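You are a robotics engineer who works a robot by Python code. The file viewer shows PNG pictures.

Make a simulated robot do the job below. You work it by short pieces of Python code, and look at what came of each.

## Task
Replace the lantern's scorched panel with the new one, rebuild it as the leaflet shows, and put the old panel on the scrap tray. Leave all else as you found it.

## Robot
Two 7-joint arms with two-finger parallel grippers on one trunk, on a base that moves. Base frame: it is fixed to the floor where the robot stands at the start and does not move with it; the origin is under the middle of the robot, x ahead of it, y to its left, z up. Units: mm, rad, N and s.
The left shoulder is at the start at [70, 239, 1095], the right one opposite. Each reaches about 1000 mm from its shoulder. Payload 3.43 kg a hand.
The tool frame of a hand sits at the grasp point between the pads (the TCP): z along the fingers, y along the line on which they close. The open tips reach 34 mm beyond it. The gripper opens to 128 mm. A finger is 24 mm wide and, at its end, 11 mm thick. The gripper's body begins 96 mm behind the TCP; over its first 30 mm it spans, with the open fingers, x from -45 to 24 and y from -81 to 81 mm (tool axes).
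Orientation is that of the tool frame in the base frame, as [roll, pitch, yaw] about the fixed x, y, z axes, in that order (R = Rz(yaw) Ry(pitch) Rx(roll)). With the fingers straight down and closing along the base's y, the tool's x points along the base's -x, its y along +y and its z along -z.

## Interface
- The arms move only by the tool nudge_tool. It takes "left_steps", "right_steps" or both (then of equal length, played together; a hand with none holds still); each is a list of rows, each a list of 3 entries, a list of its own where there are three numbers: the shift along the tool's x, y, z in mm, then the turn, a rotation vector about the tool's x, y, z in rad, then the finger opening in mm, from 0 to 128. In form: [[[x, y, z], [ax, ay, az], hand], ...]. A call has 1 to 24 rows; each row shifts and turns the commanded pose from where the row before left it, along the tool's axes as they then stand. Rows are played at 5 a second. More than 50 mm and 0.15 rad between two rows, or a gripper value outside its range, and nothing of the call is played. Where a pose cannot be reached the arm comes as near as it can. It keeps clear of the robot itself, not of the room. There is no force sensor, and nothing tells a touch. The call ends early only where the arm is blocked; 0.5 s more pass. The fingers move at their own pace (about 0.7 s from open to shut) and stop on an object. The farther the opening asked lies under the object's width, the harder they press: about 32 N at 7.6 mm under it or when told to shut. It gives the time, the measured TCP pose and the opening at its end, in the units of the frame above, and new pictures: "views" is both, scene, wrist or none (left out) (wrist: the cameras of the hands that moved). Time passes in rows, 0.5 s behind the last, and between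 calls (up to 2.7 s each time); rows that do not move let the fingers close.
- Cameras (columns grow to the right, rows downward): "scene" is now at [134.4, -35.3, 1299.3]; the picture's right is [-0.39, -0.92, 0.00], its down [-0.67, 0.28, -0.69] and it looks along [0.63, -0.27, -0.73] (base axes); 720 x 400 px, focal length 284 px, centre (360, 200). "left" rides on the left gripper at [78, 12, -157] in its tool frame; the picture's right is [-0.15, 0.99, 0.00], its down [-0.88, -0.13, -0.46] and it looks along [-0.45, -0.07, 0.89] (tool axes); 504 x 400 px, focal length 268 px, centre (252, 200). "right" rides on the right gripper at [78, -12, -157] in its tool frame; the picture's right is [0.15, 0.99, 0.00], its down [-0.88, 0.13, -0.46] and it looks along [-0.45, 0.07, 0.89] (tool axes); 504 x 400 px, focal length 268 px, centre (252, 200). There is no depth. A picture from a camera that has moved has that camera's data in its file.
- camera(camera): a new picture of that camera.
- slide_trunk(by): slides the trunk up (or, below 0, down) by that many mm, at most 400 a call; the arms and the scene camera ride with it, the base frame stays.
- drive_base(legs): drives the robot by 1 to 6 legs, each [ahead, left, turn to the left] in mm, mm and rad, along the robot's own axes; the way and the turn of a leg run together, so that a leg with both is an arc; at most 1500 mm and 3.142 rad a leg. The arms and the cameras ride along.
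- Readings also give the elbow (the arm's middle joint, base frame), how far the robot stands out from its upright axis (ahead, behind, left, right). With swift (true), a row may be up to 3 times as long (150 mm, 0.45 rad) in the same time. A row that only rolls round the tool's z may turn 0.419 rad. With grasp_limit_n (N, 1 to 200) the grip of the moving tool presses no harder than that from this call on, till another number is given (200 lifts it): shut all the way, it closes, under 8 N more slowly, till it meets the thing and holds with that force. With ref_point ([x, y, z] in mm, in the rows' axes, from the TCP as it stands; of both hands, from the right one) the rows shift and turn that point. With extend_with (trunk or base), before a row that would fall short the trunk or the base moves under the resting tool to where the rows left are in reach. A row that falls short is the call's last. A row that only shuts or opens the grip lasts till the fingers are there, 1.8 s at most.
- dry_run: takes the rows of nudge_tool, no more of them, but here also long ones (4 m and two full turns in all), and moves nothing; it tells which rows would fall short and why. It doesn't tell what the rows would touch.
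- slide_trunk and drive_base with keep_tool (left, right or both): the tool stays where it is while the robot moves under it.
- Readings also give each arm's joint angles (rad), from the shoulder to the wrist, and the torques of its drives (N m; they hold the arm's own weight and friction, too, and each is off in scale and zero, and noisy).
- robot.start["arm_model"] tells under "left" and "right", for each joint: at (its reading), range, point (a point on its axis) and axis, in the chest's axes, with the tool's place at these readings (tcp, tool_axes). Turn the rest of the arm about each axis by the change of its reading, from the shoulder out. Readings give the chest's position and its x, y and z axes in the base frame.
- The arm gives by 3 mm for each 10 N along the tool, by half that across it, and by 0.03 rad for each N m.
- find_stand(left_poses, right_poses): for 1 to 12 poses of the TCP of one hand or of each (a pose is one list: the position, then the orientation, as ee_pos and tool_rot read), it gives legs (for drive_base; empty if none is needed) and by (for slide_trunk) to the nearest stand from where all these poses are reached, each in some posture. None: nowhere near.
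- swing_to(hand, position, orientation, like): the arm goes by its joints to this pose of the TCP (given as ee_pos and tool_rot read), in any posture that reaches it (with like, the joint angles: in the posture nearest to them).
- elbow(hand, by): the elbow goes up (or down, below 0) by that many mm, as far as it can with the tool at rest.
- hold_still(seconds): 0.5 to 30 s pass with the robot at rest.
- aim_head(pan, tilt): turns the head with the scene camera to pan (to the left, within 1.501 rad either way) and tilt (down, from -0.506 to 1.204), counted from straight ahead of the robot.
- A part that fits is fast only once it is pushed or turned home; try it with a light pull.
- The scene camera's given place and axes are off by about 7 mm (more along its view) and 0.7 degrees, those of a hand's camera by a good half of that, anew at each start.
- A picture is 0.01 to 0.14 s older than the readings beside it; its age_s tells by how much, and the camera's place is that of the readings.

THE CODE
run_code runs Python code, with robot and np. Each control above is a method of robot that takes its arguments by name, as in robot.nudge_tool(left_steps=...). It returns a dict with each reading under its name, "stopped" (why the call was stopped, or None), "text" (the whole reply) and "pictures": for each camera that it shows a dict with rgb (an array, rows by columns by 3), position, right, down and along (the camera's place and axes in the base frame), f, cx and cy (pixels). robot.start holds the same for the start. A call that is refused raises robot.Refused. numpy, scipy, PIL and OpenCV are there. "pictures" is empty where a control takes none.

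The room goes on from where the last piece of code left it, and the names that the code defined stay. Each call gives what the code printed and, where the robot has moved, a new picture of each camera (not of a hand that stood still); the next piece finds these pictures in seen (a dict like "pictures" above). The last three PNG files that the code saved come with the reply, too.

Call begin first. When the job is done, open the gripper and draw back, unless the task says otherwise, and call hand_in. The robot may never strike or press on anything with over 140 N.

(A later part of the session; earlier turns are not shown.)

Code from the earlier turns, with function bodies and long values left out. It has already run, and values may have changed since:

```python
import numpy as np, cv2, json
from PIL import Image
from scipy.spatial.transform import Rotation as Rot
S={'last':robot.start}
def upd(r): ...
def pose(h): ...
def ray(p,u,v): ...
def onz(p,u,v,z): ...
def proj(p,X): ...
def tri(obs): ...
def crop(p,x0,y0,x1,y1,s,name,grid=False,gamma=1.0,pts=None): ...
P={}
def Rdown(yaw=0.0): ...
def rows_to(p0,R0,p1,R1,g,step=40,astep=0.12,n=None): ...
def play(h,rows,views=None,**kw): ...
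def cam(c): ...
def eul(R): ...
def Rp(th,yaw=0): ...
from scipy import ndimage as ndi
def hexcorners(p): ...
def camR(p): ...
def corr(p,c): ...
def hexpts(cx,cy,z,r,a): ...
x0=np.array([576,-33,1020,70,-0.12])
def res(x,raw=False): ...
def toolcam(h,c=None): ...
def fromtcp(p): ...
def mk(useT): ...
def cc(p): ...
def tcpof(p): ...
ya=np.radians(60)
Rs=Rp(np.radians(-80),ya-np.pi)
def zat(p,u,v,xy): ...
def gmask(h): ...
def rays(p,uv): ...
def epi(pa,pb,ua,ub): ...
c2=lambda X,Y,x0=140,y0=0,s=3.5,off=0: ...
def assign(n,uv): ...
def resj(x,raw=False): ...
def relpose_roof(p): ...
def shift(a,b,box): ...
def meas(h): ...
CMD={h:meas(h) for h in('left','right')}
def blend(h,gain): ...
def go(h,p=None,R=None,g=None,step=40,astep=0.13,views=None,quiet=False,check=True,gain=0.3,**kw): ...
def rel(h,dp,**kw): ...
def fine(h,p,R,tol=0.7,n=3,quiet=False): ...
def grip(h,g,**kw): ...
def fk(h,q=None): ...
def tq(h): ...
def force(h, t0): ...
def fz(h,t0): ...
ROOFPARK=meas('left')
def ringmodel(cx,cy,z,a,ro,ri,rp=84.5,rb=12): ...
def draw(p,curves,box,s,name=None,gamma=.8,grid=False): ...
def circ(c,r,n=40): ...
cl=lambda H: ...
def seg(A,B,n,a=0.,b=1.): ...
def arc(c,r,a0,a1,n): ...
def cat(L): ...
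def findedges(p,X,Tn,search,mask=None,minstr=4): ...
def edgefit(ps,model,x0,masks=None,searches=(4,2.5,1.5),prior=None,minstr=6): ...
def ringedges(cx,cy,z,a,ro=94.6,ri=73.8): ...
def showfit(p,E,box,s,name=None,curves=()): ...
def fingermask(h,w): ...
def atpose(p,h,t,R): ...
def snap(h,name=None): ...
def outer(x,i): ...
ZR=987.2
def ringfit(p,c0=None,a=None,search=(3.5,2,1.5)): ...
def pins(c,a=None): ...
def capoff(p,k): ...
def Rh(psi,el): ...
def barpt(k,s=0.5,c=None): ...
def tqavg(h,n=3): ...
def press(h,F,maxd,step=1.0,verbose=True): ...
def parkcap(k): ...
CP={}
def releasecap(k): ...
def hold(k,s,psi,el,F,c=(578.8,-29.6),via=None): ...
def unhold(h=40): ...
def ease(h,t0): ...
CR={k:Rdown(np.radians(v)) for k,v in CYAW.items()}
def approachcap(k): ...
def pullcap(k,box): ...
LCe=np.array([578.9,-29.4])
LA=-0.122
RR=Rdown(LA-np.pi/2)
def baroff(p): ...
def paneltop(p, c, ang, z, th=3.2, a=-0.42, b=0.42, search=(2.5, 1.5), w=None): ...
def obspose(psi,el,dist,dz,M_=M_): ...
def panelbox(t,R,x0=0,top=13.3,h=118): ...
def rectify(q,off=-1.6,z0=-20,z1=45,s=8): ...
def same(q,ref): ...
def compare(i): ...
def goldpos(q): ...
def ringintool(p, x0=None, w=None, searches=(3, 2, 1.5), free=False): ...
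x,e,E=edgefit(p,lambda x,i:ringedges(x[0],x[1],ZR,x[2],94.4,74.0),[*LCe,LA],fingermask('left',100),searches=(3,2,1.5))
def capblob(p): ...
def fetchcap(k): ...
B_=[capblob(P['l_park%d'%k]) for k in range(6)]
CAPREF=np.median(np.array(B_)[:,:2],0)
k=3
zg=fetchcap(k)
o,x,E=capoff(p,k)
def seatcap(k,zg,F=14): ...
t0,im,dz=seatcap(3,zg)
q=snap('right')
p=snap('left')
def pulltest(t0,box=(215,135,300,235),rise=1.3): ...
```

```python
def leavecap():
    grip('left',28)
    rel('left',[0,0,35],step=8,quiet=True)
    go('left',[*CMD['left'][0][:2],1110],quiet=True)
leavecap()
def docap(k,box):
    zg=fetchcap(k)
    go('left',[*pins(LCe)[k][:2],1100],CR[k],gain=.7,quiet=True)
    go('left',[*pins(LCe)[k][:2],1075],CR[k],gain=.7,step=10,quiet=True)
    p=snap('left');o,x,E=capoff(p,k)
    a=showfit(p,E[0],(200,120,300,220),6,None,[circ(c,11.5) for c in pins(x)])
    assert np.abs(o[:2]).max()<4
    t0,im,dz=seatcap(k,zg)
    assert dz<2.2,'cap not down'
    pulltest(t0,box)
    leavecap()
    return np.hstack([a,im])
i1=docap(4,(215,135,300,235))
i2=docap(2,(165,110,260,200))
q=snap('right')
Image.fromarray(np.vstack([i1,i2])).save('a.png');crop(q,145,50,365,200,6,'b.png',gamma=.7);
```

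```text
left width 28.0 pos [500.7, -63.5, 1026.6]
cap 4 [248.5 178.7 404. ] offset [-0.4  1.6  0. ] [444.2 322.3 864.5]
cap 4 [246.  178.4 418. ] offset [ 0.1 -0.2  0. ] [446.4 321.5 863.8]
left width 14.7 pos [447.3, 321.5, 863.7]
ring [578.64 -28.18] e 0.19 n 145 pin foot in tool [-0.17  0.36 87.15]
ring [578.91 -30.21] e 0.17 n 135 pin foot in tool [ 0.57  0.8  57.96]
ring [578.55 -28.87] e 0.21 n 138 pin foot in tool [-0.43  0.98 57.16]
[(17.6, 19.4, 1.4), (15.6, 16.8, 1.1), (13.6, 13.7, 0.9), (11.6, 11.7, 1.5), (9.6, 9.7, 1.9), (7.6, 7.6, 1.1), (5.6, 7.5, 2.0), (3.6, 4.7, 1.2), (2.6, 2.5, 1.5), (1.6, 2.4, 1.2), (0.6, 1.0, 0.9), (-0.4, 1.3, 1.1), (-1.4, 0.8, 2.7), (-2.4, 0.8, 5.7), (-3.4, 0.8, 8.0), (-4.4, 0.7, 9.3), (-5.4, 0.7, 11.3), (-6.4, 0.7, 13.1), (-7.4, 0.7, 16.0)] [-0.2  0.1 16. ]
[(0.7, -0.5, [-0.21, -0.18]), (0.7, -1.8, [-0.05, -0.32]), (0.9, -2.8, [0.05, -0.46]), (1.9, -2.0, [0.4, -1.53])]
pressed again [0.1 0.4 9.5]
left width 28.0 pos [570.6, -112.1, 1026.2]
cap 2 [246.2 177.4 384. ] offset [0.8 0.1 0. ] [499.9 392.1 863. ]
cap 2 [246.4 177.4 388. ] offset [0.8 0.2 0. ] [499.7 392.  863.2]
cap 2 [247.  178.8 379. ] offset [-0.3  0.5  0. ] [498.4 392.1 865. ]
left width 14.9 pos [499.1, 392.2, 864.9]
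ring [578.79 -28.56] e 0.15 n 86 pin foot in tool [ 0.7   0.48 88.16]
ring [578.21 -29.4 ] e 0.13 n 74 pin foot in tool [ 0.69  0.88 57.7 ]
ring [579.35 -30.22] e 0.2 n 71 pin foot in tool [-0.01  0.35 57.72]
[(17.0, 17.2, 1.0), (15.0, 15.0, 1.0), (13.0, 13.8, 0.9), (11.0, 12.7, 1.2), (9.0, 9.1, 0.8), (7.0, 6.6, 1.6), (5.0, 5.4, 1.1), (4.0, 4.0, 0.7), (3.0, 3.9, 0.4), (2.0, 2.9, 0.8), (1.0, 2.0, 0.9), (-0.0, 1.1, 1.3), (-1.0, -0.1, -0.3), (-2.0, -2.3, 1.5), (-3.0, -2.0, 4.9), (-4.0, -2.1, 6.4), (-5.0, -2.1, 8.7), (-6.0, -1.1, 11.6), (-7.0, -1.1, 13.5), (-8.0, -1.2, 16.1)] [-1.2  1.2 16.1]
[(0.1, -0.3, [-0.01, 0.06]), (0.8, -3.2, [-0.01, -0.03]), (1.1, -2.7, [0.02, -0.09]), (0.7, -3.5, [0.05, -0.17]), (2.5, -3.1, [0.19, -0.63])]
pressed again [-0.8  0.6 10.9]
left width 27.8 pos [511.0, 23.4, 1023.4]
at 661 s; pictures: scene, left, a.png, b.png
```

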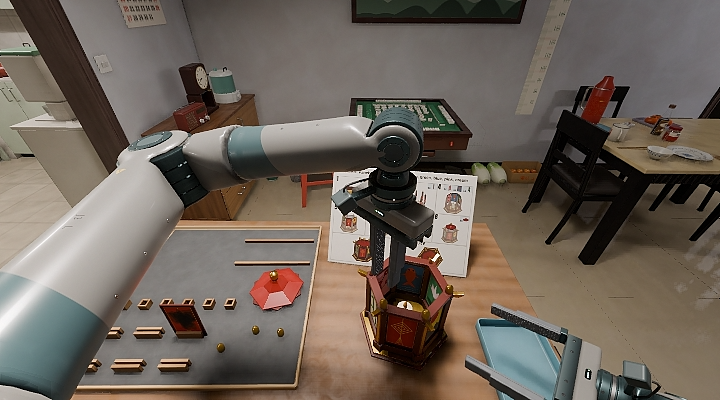

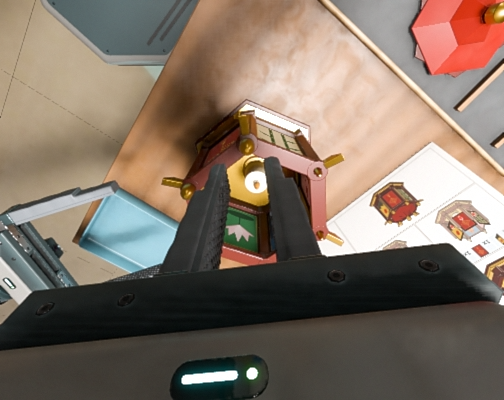

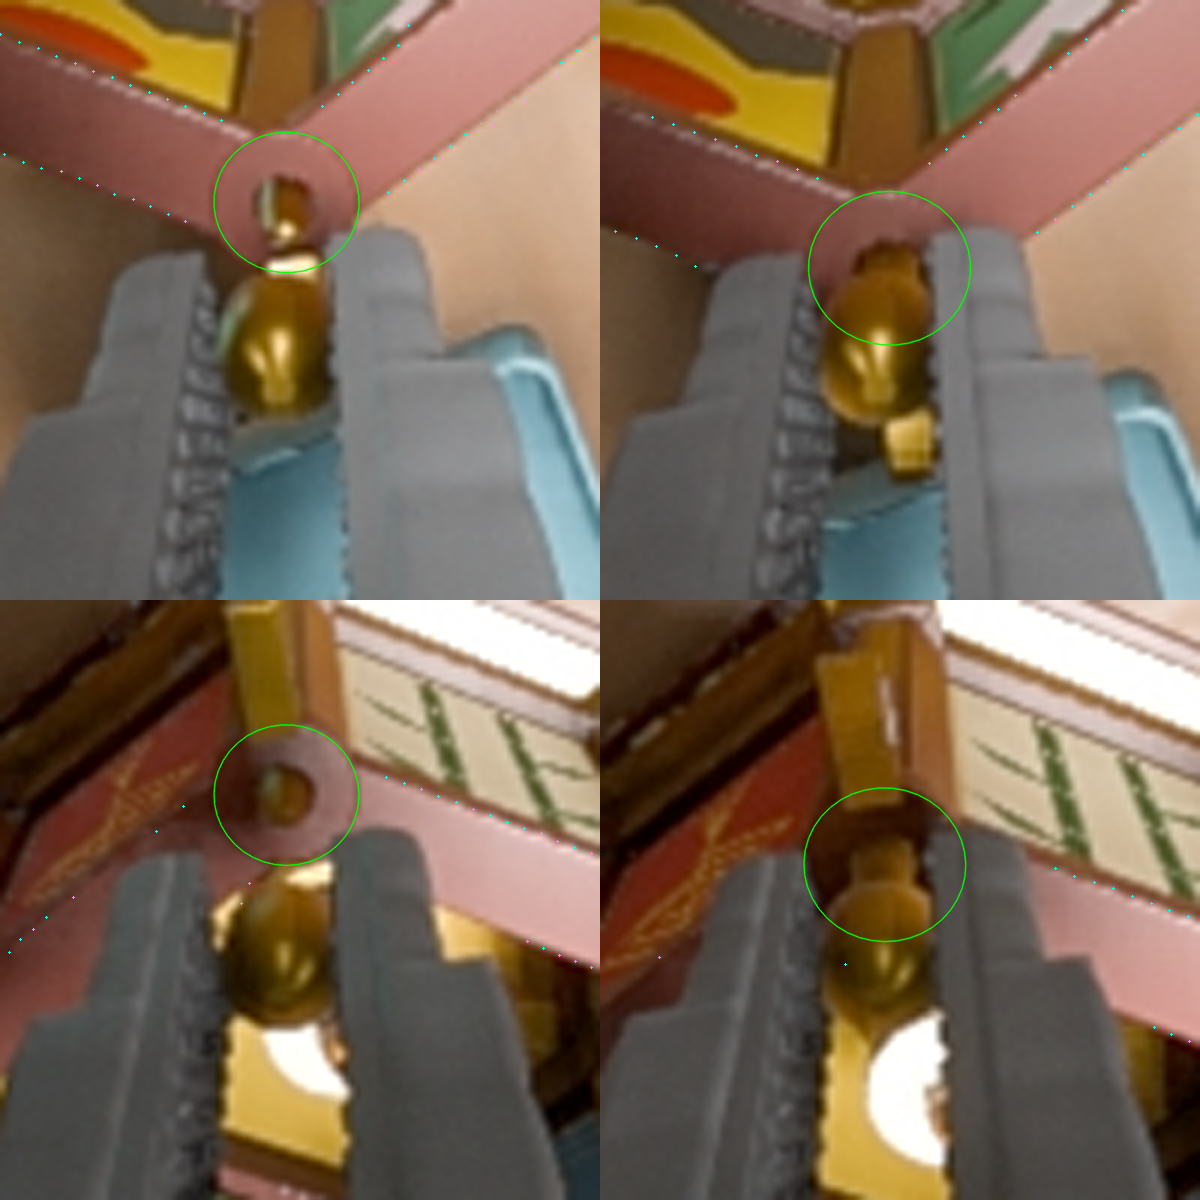

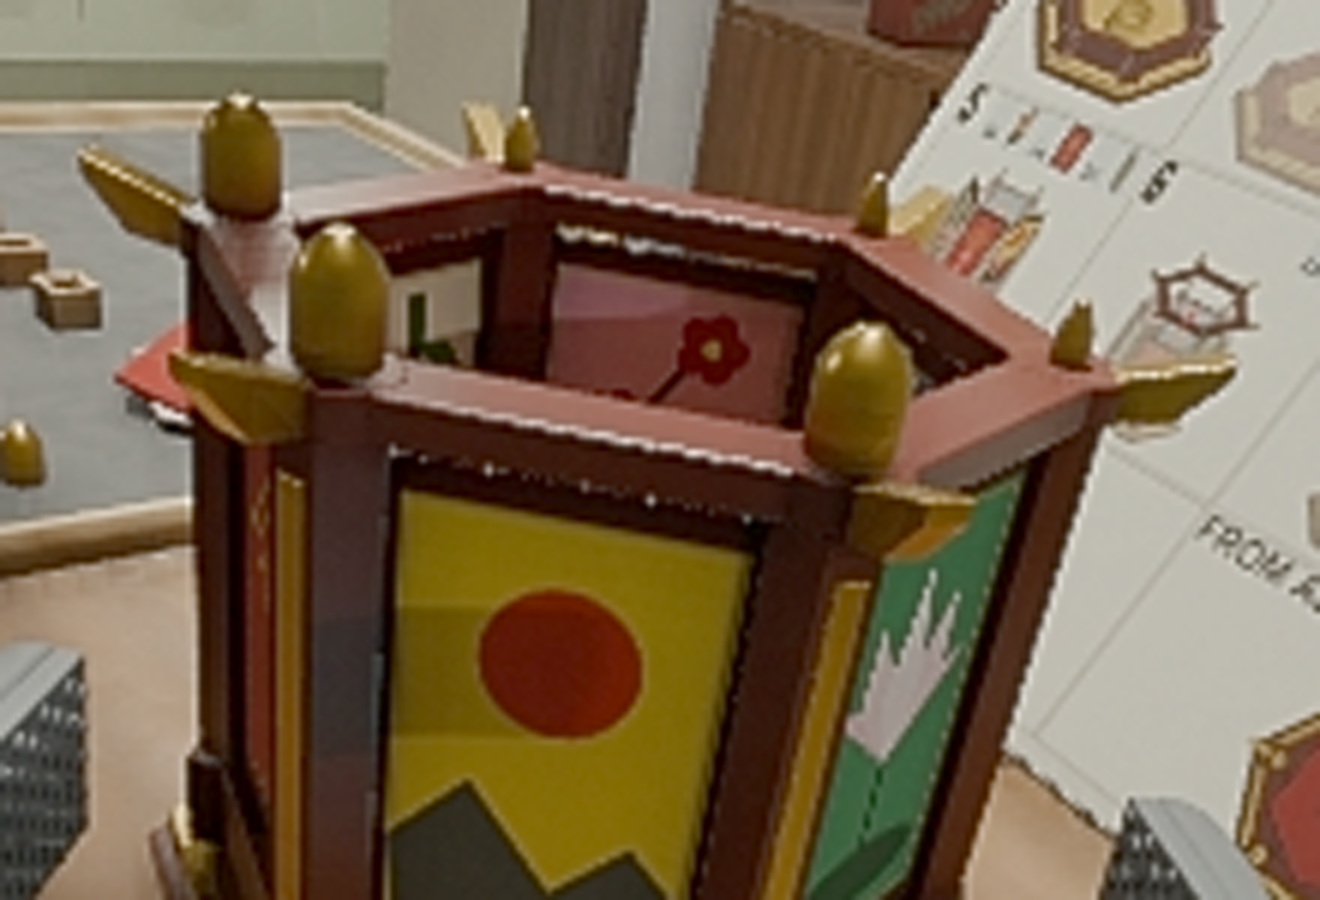

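```python
i1=docap(5,(215,135,320,215))
i2=docap(0,(205,112,300,170))
i3=docap(1,(205,112,300,170))
q=snap('right','r16')
Image.fromarray(np.vstack([i1,i2,i3])).resize((800,1200)).save('a.png');crop(q,145,50,365,200,6,'b.png',gamma=.7);
```

```text
cap 5 [243.8 176.5 379. ] offset [ 1.8 -1.7  0. ] [450.5 385.6 862.9]
cap 5 [245.8 177.3 368. ] offset [ 1.  -0.3  0. ] [449.2 384.5 862.9]
cap 5 [246.7 178.8 378. ] offset [-0.3  0.3  0. ] [448.1 384.9 862.8]
left width 15.0 pos [447.3, 386.1, 862.4]
ring [578.94 -30.41] e 0.14 n 146 pin foot in tool [-1.55 -0.56 87.8 ]
ring [579.71 -29.39] e 0.18 n 139 pin foot in tool [-0.79  0.17 55.78]
[(17.1, 16.2, 0.7), (15.1, 15.5, 0.6), (13.1, 14.7, 1.4), (11.1, 11.4, 1.5), (9.1, 9.0, 0.8), (7.1, 6.7, 0.8), (5.1, 4.8, 0.8), (3.1, 3.1, 0.8), (2.1, 3.6, 1.2), (1.1, 1.2, 1.1), (0.1, 1.3, 0.3), (-0.9, 1.2, 2.7), (-1.9, 1.6, 2.5), (-2.9, 1.6, 6.4), (-3.9, 0.3, 9.1), (-4.9, 0.3, 10.6), (-5.9, 0.2, 11.7), (-6.9, 0.2, 15.2)] [-1.8 -0.  15.2]
[(-0.0, -1.5, [-0.08, 0.1]), (1.2, -2.8, [-0.01, -0.01]), (1.3, -1.8, [-0.02, -0.08]), (1.4, -2.6, [-0.01, -0.1]), (2.9, -3.0, [-0.12, -0.64])]
pressed again [-1.3  0.5  8.8]
left width 27.8 pos [646.6, -78.9, 1023.0]
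cap 0 [247.7 177.2 378. ] offset [0.8 1.2 0. ] [505.8 260.9 864.7]
cap 0 [245.9 179.3 363. ] offset [-0.5 -0.4  0. ] [505.6 262.  863.1]
left width 14.9 pos [505.4, 261.6, 863.2]
ring [579.65 -29.9 ] e 0.34 n 139 pin foot in tool [-0.22 -0.27 88.06]
ring [580.13 -29.15] e 0.28 n 125 pin foot in tool [-0.24 -0.84 56.98]
ring [579.82 -29.41] e 0.41 n 138 pin foot in tool [-0.47  0.42 55.33]
[(17.5, 17.4, 0.4), (15.5, 14.8, 0.6), (13.5, 11.8, 0.1), (11.5, 9.6, -0.0), (9.5, 9.3, 0.3), (7.5, 6.7, 0.8), (5.5, 4.2, 0.0), (3.5, 2.7, 0.7), (2.5, 2.9, 0.5), (1.5, 1.8, 0.9), (0.5, -0.3, 0.7), (-0.5, -0.0, 3.5), (-1.5, -0.0, 6.2), (-2.5, -0.1, 6.0), (-3.5, -0.1, 7.8), (-4.5, -0.1, 9.8), (-5.5, -0.1, 11.4), (-6.5, -0.1, 14.1)] [-1.5  0.5 14.1]
[(0.1, 0.5, [-0.36, 0.33]), (0.1, -1.7, [-0.42, 0.29]), (1.0, -2.4, [-0.36, 0.12]), (1.1, -4.2, [-0.38, -0.08]), (1.2, -4.0, [-0.38, -0.01]), (3.3, -4.1, [-0.37, -0.03])]
pressed again [-1.   0.9 10. ]
left width 28.1 pos [657.3, 3.3, 1022.4]
cap 1 [245.1 176.8 406. ] offset [ 1.5 -0.7  0. ] [503.3 323.  863.3]
cap 1 [246.3 178.  397. ] offset [0.4 0.  0. ] [502.7 324.4 863.2]
left width 14.8 pos [503.8, 324.6, 862.6]
ring [578.46 -26.44] e 0.28 n 90 pin foot in tool [ 1.7  -1.33 88.23]
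ring [578.79 -28.85] e 0.12 n 58 pin foot in tool [ 0.7  -1.25 56.46]
ring [578.53 -28.6 ] e 0.27 n 71 pin foot in tool [ 0.78  0.23 56.77]
ring [578.69 -29.37] e 0.11 n 58 pin foot in tool [-0.62  0.44 57.03]
[(17.2, 17.9, 0.6), (15.2, 15.0, 0.6), (13.2, 13.0, -0.0), (11.2, 11.6, 0.5), (9.2, 10.4, -0.2), (7.2, 8.2, 1.5), (5.2, 6.9, 0.6), (3.2, 3.6, 0.7), (2.2, 3.2, 0.3), (1.2, 0.8, 0.8), (0.2, 0.4, 0.1), (-0.8, 0.0, 0.9), (-1.8, 0.3, 2.1), (-2.8, 0.3, 5.8), (-3.8, 0.2, 8.4), (-4.8, 0.2, 9.0), (-5.8, 0.2, 10.4), (-6.8, 0.2, 14.8)] [ 1.7  1.3 14.8]
[(-0.1, -0.2, [-0.03, 0.02]), (-0.8, -2.2, [-0.14, -0.28]), (-0.6, -3.4, [-0.13, -0.12]), (1.9, -4.3, [-0.05, -0.16]), (2.4, -3.8, [-0.05, -0.33])]
pressed again [ 1.   0.7 10. ]
left width 28.1 pos [588.0, 57.0, 1024.3]
at 766 s; pictures: scene, left, a.png, b.png
```

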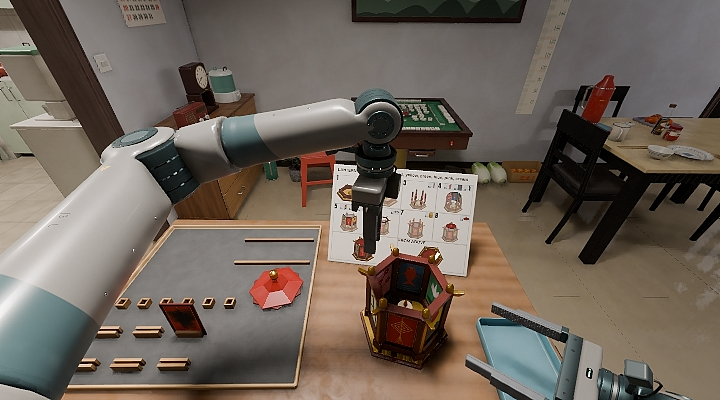

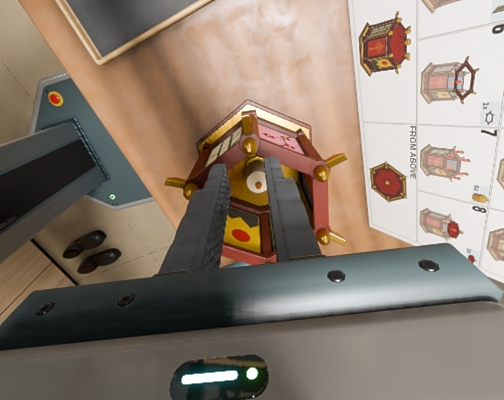

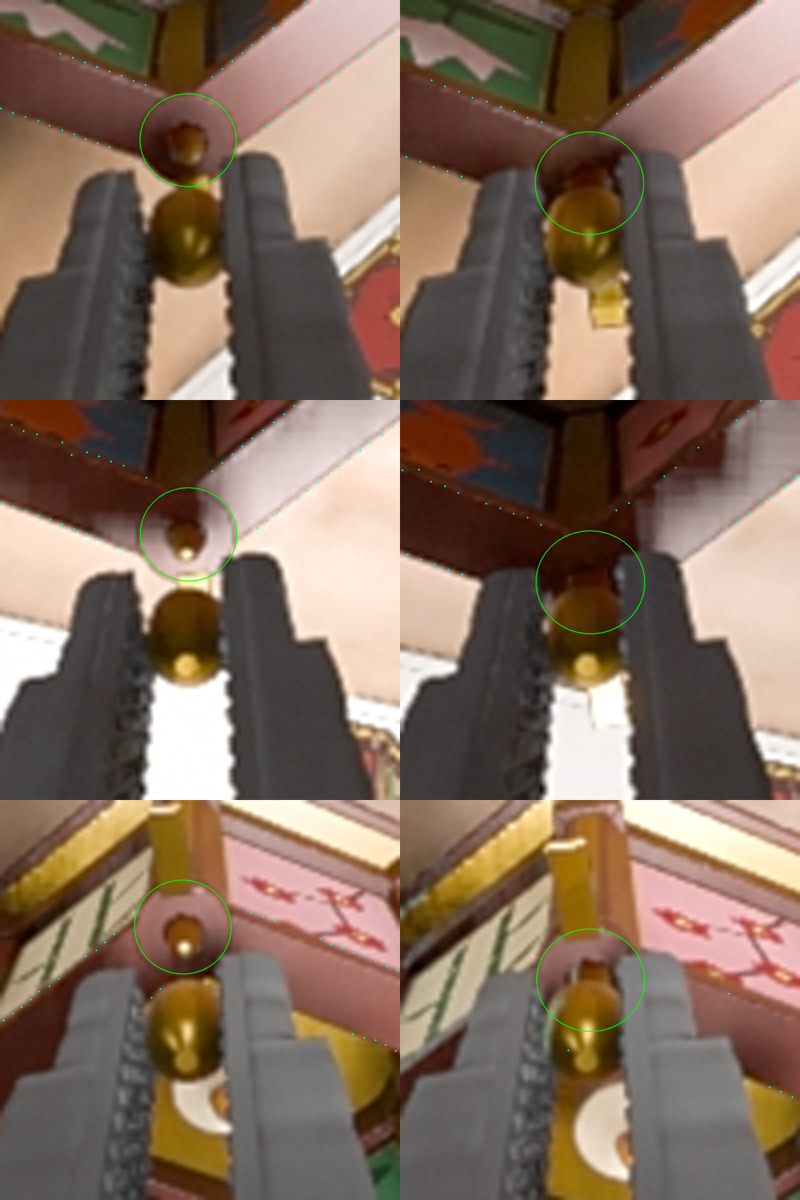

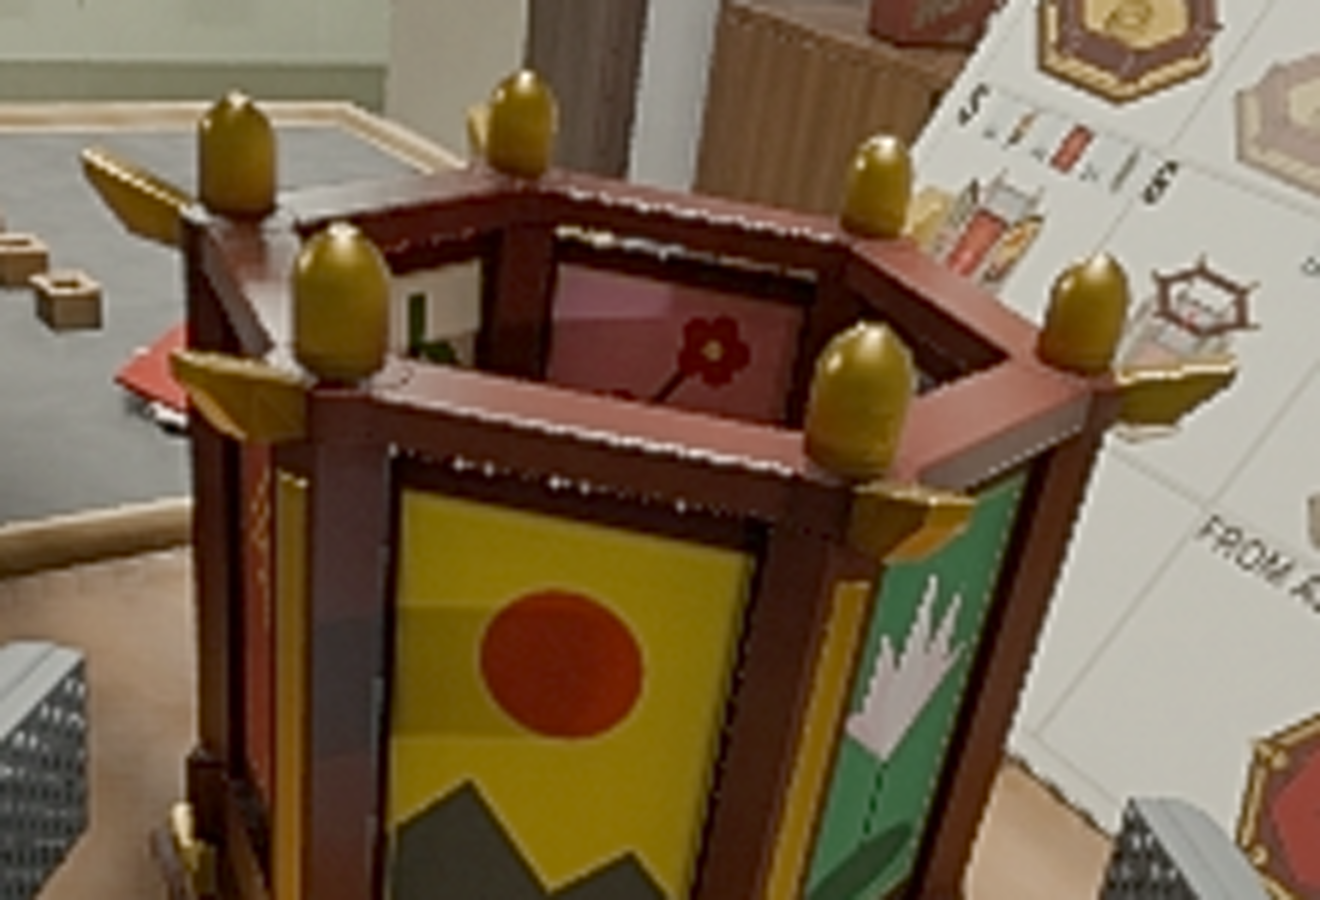

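```python
go('left',[560,-30,1130],Rdown(0),g=100,gain=.7)
p=snap('left','l11');xr,e,E=edgefit(p,lambda x,i:ringedges(x[0],x[1],ZR,x[2],94.4,74.0),[*LCe,LA],fingermask('left',100),searches=(3,2,1.5));print('ring',xr,e)
def roofintool(p,searches=(3.5,2,1.5)):
    tc=toolcam('left');tc['rgb']=p['rgb'];Rb=Rdown(0).T
    def model(x,i):
        H=hexpts(0,0,0,73.45,x[2]);X,T_=cat([seg(H[j],H[(j+1)%6],16,.1,.9) for j in range(6)])
        return X@Rb.T+[x[0],x[1],75.8],T_@Rb.T
    x,e,E=edgefit(tc,model,[0,0,LA],fingermask('left',p['w']),searches=searches);return x.round(4),round(e,2),E[0][2].sum()
for n in('l_roofheld0','l_roofheld2','l_roofpark'):print(n,roofintool(P[n]))
go('left',[*ROOFPARK[0][:2],1110],Rdown(0),g=44,quiet=True)
go('left',[*ROOFPARK[0][:2],950],Rdown(0),step=25,gain=.7)
go('left',[*ROOFPARK[0][:2],912.5],Rdown(0),step=10,gain=.7)
x0=roofintool(P['l_roofheld2'])[0]
for i in range(3):
    p=snap('left');x=roofintool(p);print(x,p['tcp']);o=x[0][:2]-x0[:2]
    if np.abs(o).max()<0.6:break
    assert np.abs(o).max()<4
    rel('left',p['R']@[o[0],o[1],0],quiet=True)
grip('left',0,grasp_limit_n=25)
g3=meas('left');print(g3[0],Rot.from_matrix(g3[1]@Rdown(0).T).as_rotvec())
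rel('left',[0,0,30],step=6,quiet=True)
go('left',[*ROOFPARK[0][:2],1135],Rdown(0),step=25,quiet=True)
p=snap('left');xh=roofintool(p);print('held',xh)
go('left',[579,-29.3,1135],Rdown(0),step=30,gain=.7)
go('left',[579,-29.3,1105],Rdown(0),step=10,gain=.7)
p=snap('left');q=snap('right')
Image.fromarray(np.hstack([crop(p,130,30,370,240,3.5,None,gamma=.8),crop(q,140,0,380,210,3.5,None,gamma=.7)])).save('a.png')
```

```text
left at [ 560.1  -30.2 1128.5] err [ 0.1 -0.2 -1.5] rot [ 2  4 -2] w 99.9
ring [578.105 -28.882  -0.118] 0.24035967546529874
Traceback (most recent call last):
  File "code80", line 10, in <module>
    for n in('l_roofheld0','l_roofheld2','l_roofpark'):print(n,roofintool(P[n]))
                                                               ~~~~~~~~~~^^^^^^
  File "code80", line 9, in roofintool
    x,e,E=edgefit(tc,model,[0,0,LA],fingermask('left',p['w']),searches=searches);return x.round(4),round(e,2),E[0][2].sum()
                                                      ~^^^^^
KeyError: 'w'
at 769 s; pictures: scene, left
```

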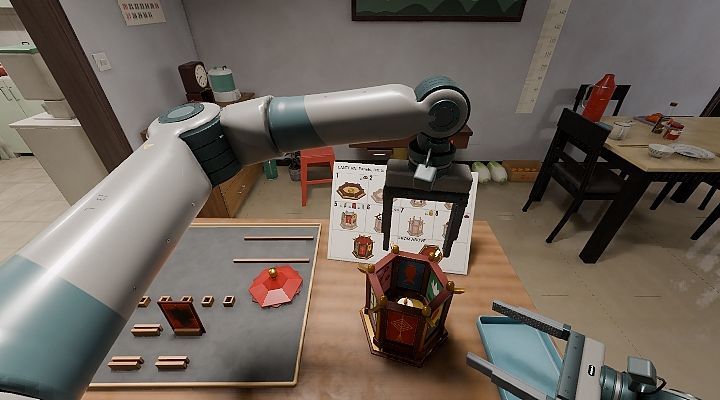

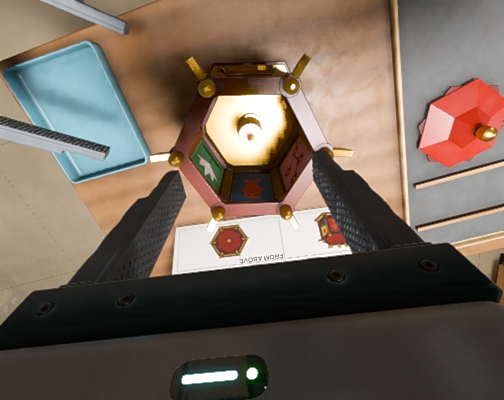

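```python
P['l_roofheld0']['w']=P['l_roofheld2']['w']=21;P['l_roofpark']['w']=44
for n in('l_roofheld0','l_roofheld2','l_roofpark'):print(n,roofintool(P[n]))
go('left',[*ROOFPARK[0][:2],1110],Rdown(0),g=44,quiet=True)
go('left',[*ROOFPARK[0][:2],950],Rdown(0),step=25,gain=.7)
go('left',[*ROOFPARK[0][:2],912.5],Rdown(0),step=10,gain=.7)
x0=roofintool(P['l_roofheld2'])[0]
for i in range(3):
    p=snap('left');x=roofintool(p);print(x,p['tcp']);o=x[0][:2]-x0[:2]
    if np.abs(o).max()<0.6:break
    assert np.abs(o).max()<4
    rel('left',p['R']@[o[0],o[1],0],quiet=True)
grip('left',0,grasp_limit_n=25)
g3=meas('left');print(g3[0],Rot.from_matrix(g3[1]@Rdown(0).T).as_rotvec())
rel('left',[0,0,30],step=6,quiet=True)
go('left',[*ROOFPARK[0][:2],1135],Rdown(0),step=25,quiet=True)
p=snap('left');xh=roofintool(p);print('held',xh)
go('left',[579,-29.3,1135],Rdown(0),step=30,gain=.7)
go('left',[579,-29.3,1105],Rdown(0),step=10,gain=.7)
p=snap('left');q=snap('right')
Image.fromarray(np.hstack([crop(p,130,30,370,240,3.5,None,gamma=.8),crop(q,140,0,380,210,3.5,None,gamma=.7)])).save('a.png')
```

```text
l_roofheld0 (array([-0.612,  0.11 , -0.119]), 0.2, np.int64(66))
l_roofheld2 (array([-0.704,  0.196, -0.118]), 0.16, np.int64(68))
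l_roofpark (array([-0.265,  0.247, -0.119]), 0.42, np.int64(75))
left at [629.6 320.3 949.3] err [ 0.1 -0.6 -0.7] rot [-5  2 -1] w 44.3
left at [629.8 320.  912.1] err [ 0.3 -0.9 -0.4] rot [-5  2 -2] w 44.3
(array([-0.482,  2.604, -0.124]), 0.24, np.int64(75)) [629.811 320.008 912.071]
(array([-0.995, -0.037, -0.125]), 0.22, np.int64(75)) [629.608 321.975 911.86 ]
left width 21.1 pos [629.7, 323.0, 912.2]
[629.125 321.816 912.563] [-0.003 -0.002 -0.001]
held (array([-0.092,  0.359, -0.126]), 0.24, np.int64(69))
left at [ 580.3  -30.3 1134.8] err [ 1.3 -1.  -0.2] rot [ 0 -2 -1] w 21.1
left at [ 579.   -30.6 1104.4] err [ 0.  -1.3 -0.6] rot [-2 -2  0] w 21.1
at 785 s; pictures: scene, left, a.png
```

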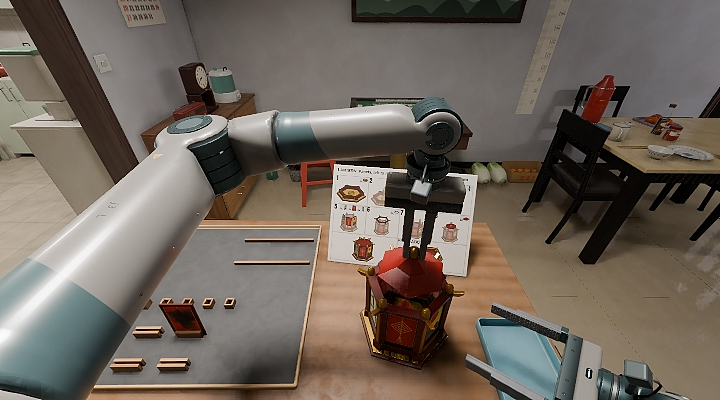

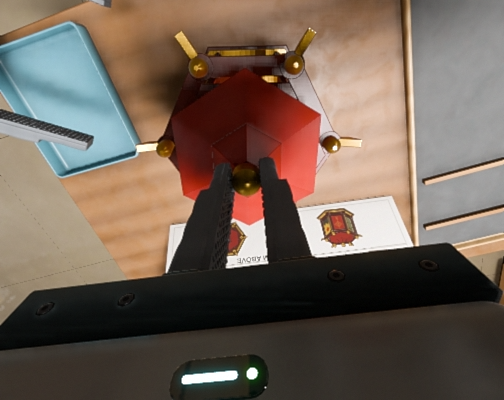

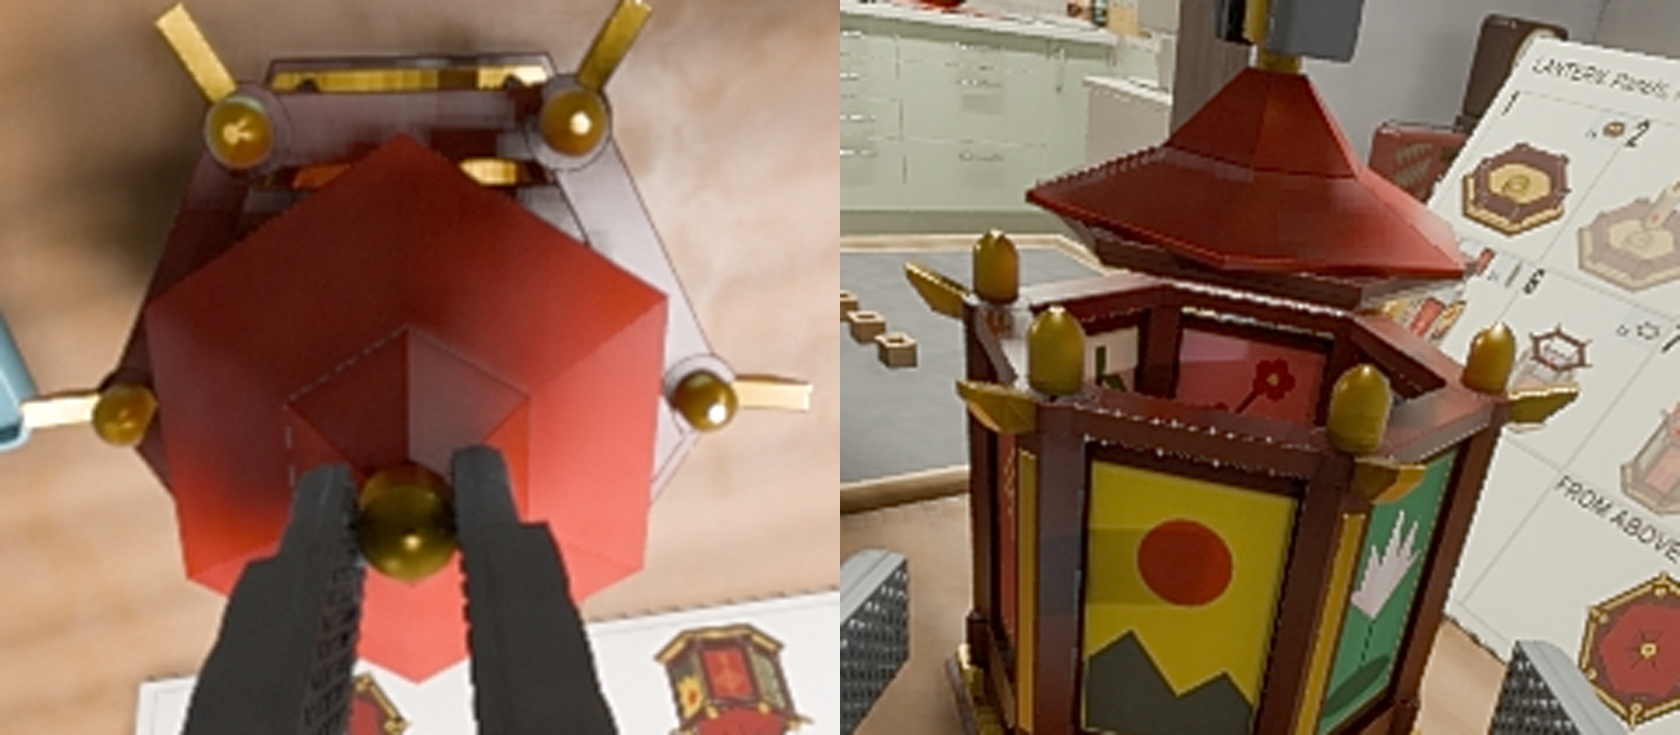

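```python
go('left',[579,-29.3,1078],Rdown(0.004),step=6,gain=.7)
ref=P['l_roofheld1'];print(ref['raw']['tcp'])
for i in range(3):
    p=snap('left');ss=[shift(ref,p,b)[0] for b in((160,25,205,85),(283,20,330,80),(322,135,375,170),(120,140,170,175))]
    dv=np.median(ss,0)*0.87;o=np.array([-dv[1]*0.99-dv[0]*0.15,dv[0]*0.99-dv[1]*0.15,0])-np.r_[xh[0][:2]-x0[:2],0]
    print(np.round(ss,1).tolist(),o.round(1),p['tcp'].round(1))
    if np.abs(o).max()<0.8:break
    assert np.abs(o).max()<4
    rel('left',p['R']@o,quiet=True)
t0,f=press('left',10,20)
q=snap('right');p=snap('left')
Image.fromarray(np.hstack([crop(P['r5'],150,0,360,160,4,None,gamma=.7),crop(q,150,0,360,160,4,None,gamma=.7)])).save('a.png')
```

```text
left at [ 579.7  -28.9 1079. ] err [0.7 0.4 1. ] rot [ 0 -1  4] w 21.1
[ 578.443  -31.094 1076.202]
[[1.3, -2.9], [0.5, -1.3], [-1.3, -1.6], [0.2, -3.8]] [1.3 0.4 0. ] [ 579.7  -28.9 1079. ]
[[0.8, -1.4], [0.2, -0.2], [-1.6, -0.4], [-0.1, -2.6]] [0.2 0.  0. ] [ 578.4  -28.1 1077.7]
[(1077.7, 1078.4, -0.0), (1076.7, 1075.7, 0.5), (1075.7, 1076.0, 0.9), (1074.7, 1075.9, 1.4), (1073.7, 1072.4, 0.9), (1072.7, 1072.8, 0.6), (1071.7, 1070.7, 0.3), (1070.7, 1068.6, 0.8), (1069.7, 1068.5, 1.0), (1068.7, 1069.1, 0.9), (1067.7, 1068.8, 0.5), (1066.7, 1066.1, 0.4), (1065.7, 1065.6, 1.5), (1064.7, 1065.6, 6.0), (1063.7, 1065.5, 6.4), (1062.7, 1065.5, 8.3), (1061.7, 1065.5, 10.6)] [-0.047 -2.174 10.028]
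at 795 s; pictures: scene, left, a.png
```

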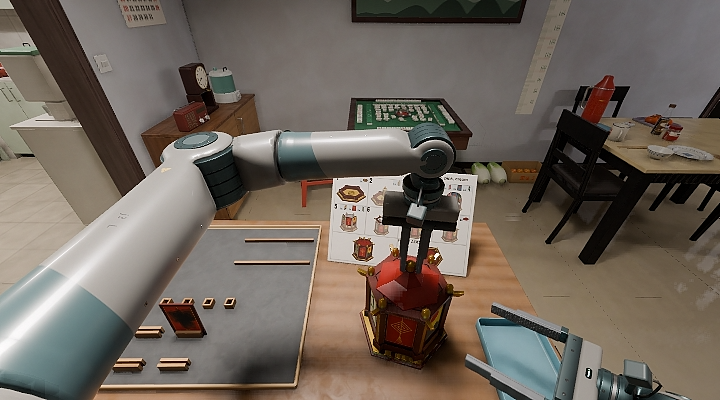

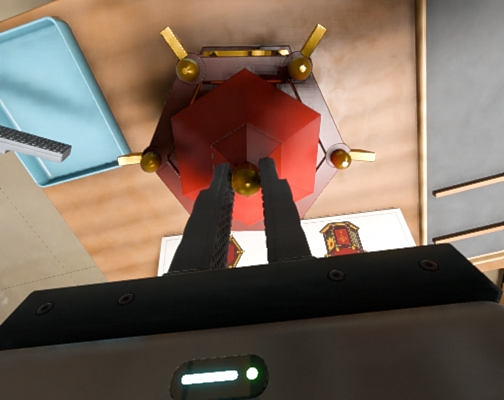

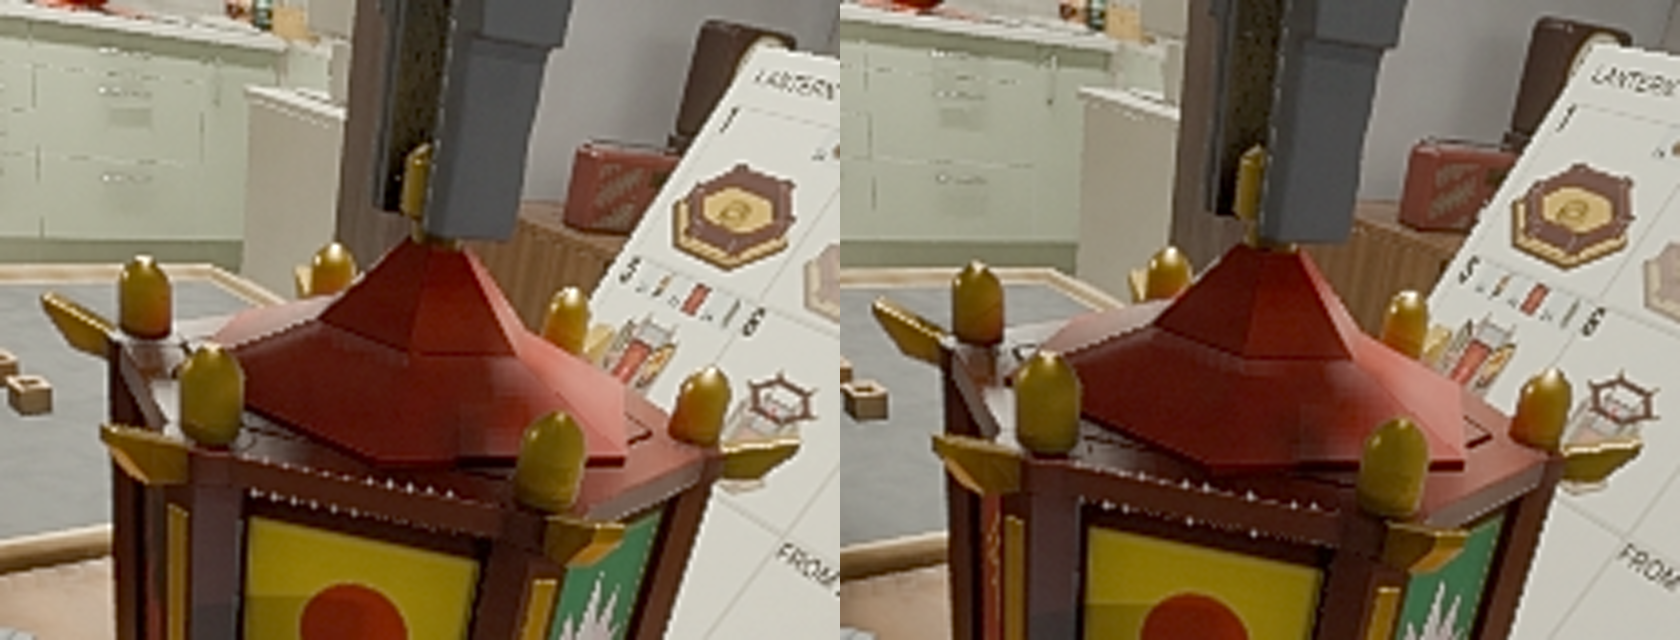

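```python
rel('left',[0,0,3.5],step=2,quiet=True)
grip('left',44)
rel('left',[0,0,45],step=10,quiet=True)
go('left',[570,-30,1150],Rdown(0),g=100,gain=.7)
p=snap('left','l12');q=snap('right','r17')
Image.fromarray(np.hstack([crop(P['la0'],150,40,370,240,4,None,gamma=.8),crop(p,150,40,370,240,4,None,gamma=.8)])).save('a.png')
go('left',[520,300,1150],Rdown(0),quiet=True)
go('right',[470,-260,1080],Rs,quiet=True)
go('right',[520,-330,1060],Rdown(ya-np.pi),quiet=True)
go('right',[530,-320,1000],Rdown(-0.8),gain=.7)
t1=snap('right','t1')
go('right',[560,-300,1000],Rdown(0.15),gain=.7)
t2=snap('right','t2')
crop(t1,120,0,400,260,4,'b.png',grid=True);crop(t2,120,0,400,260,4,'c.png',grid=True);
```

```text
left width 43.8 pos [578.7, -26.2, 1063.1]
left at [ 569.5  -30.5 1148.4] err [-0.5 -0.5 -1.6] rot [ 3  2 -1] w 99.6
right at [ 528.9 -319.  1000.2] err [-1.1  1.   0.2] rot [ 3  7 -4] w 127.8
right at [ 559.8 -300.   999.2] err [-0.2 -0.  -0.8] rot [-4 -1  7] w 127.8
at 812 s; pictures: scene, right, left, a.png, b.png, c.png
```

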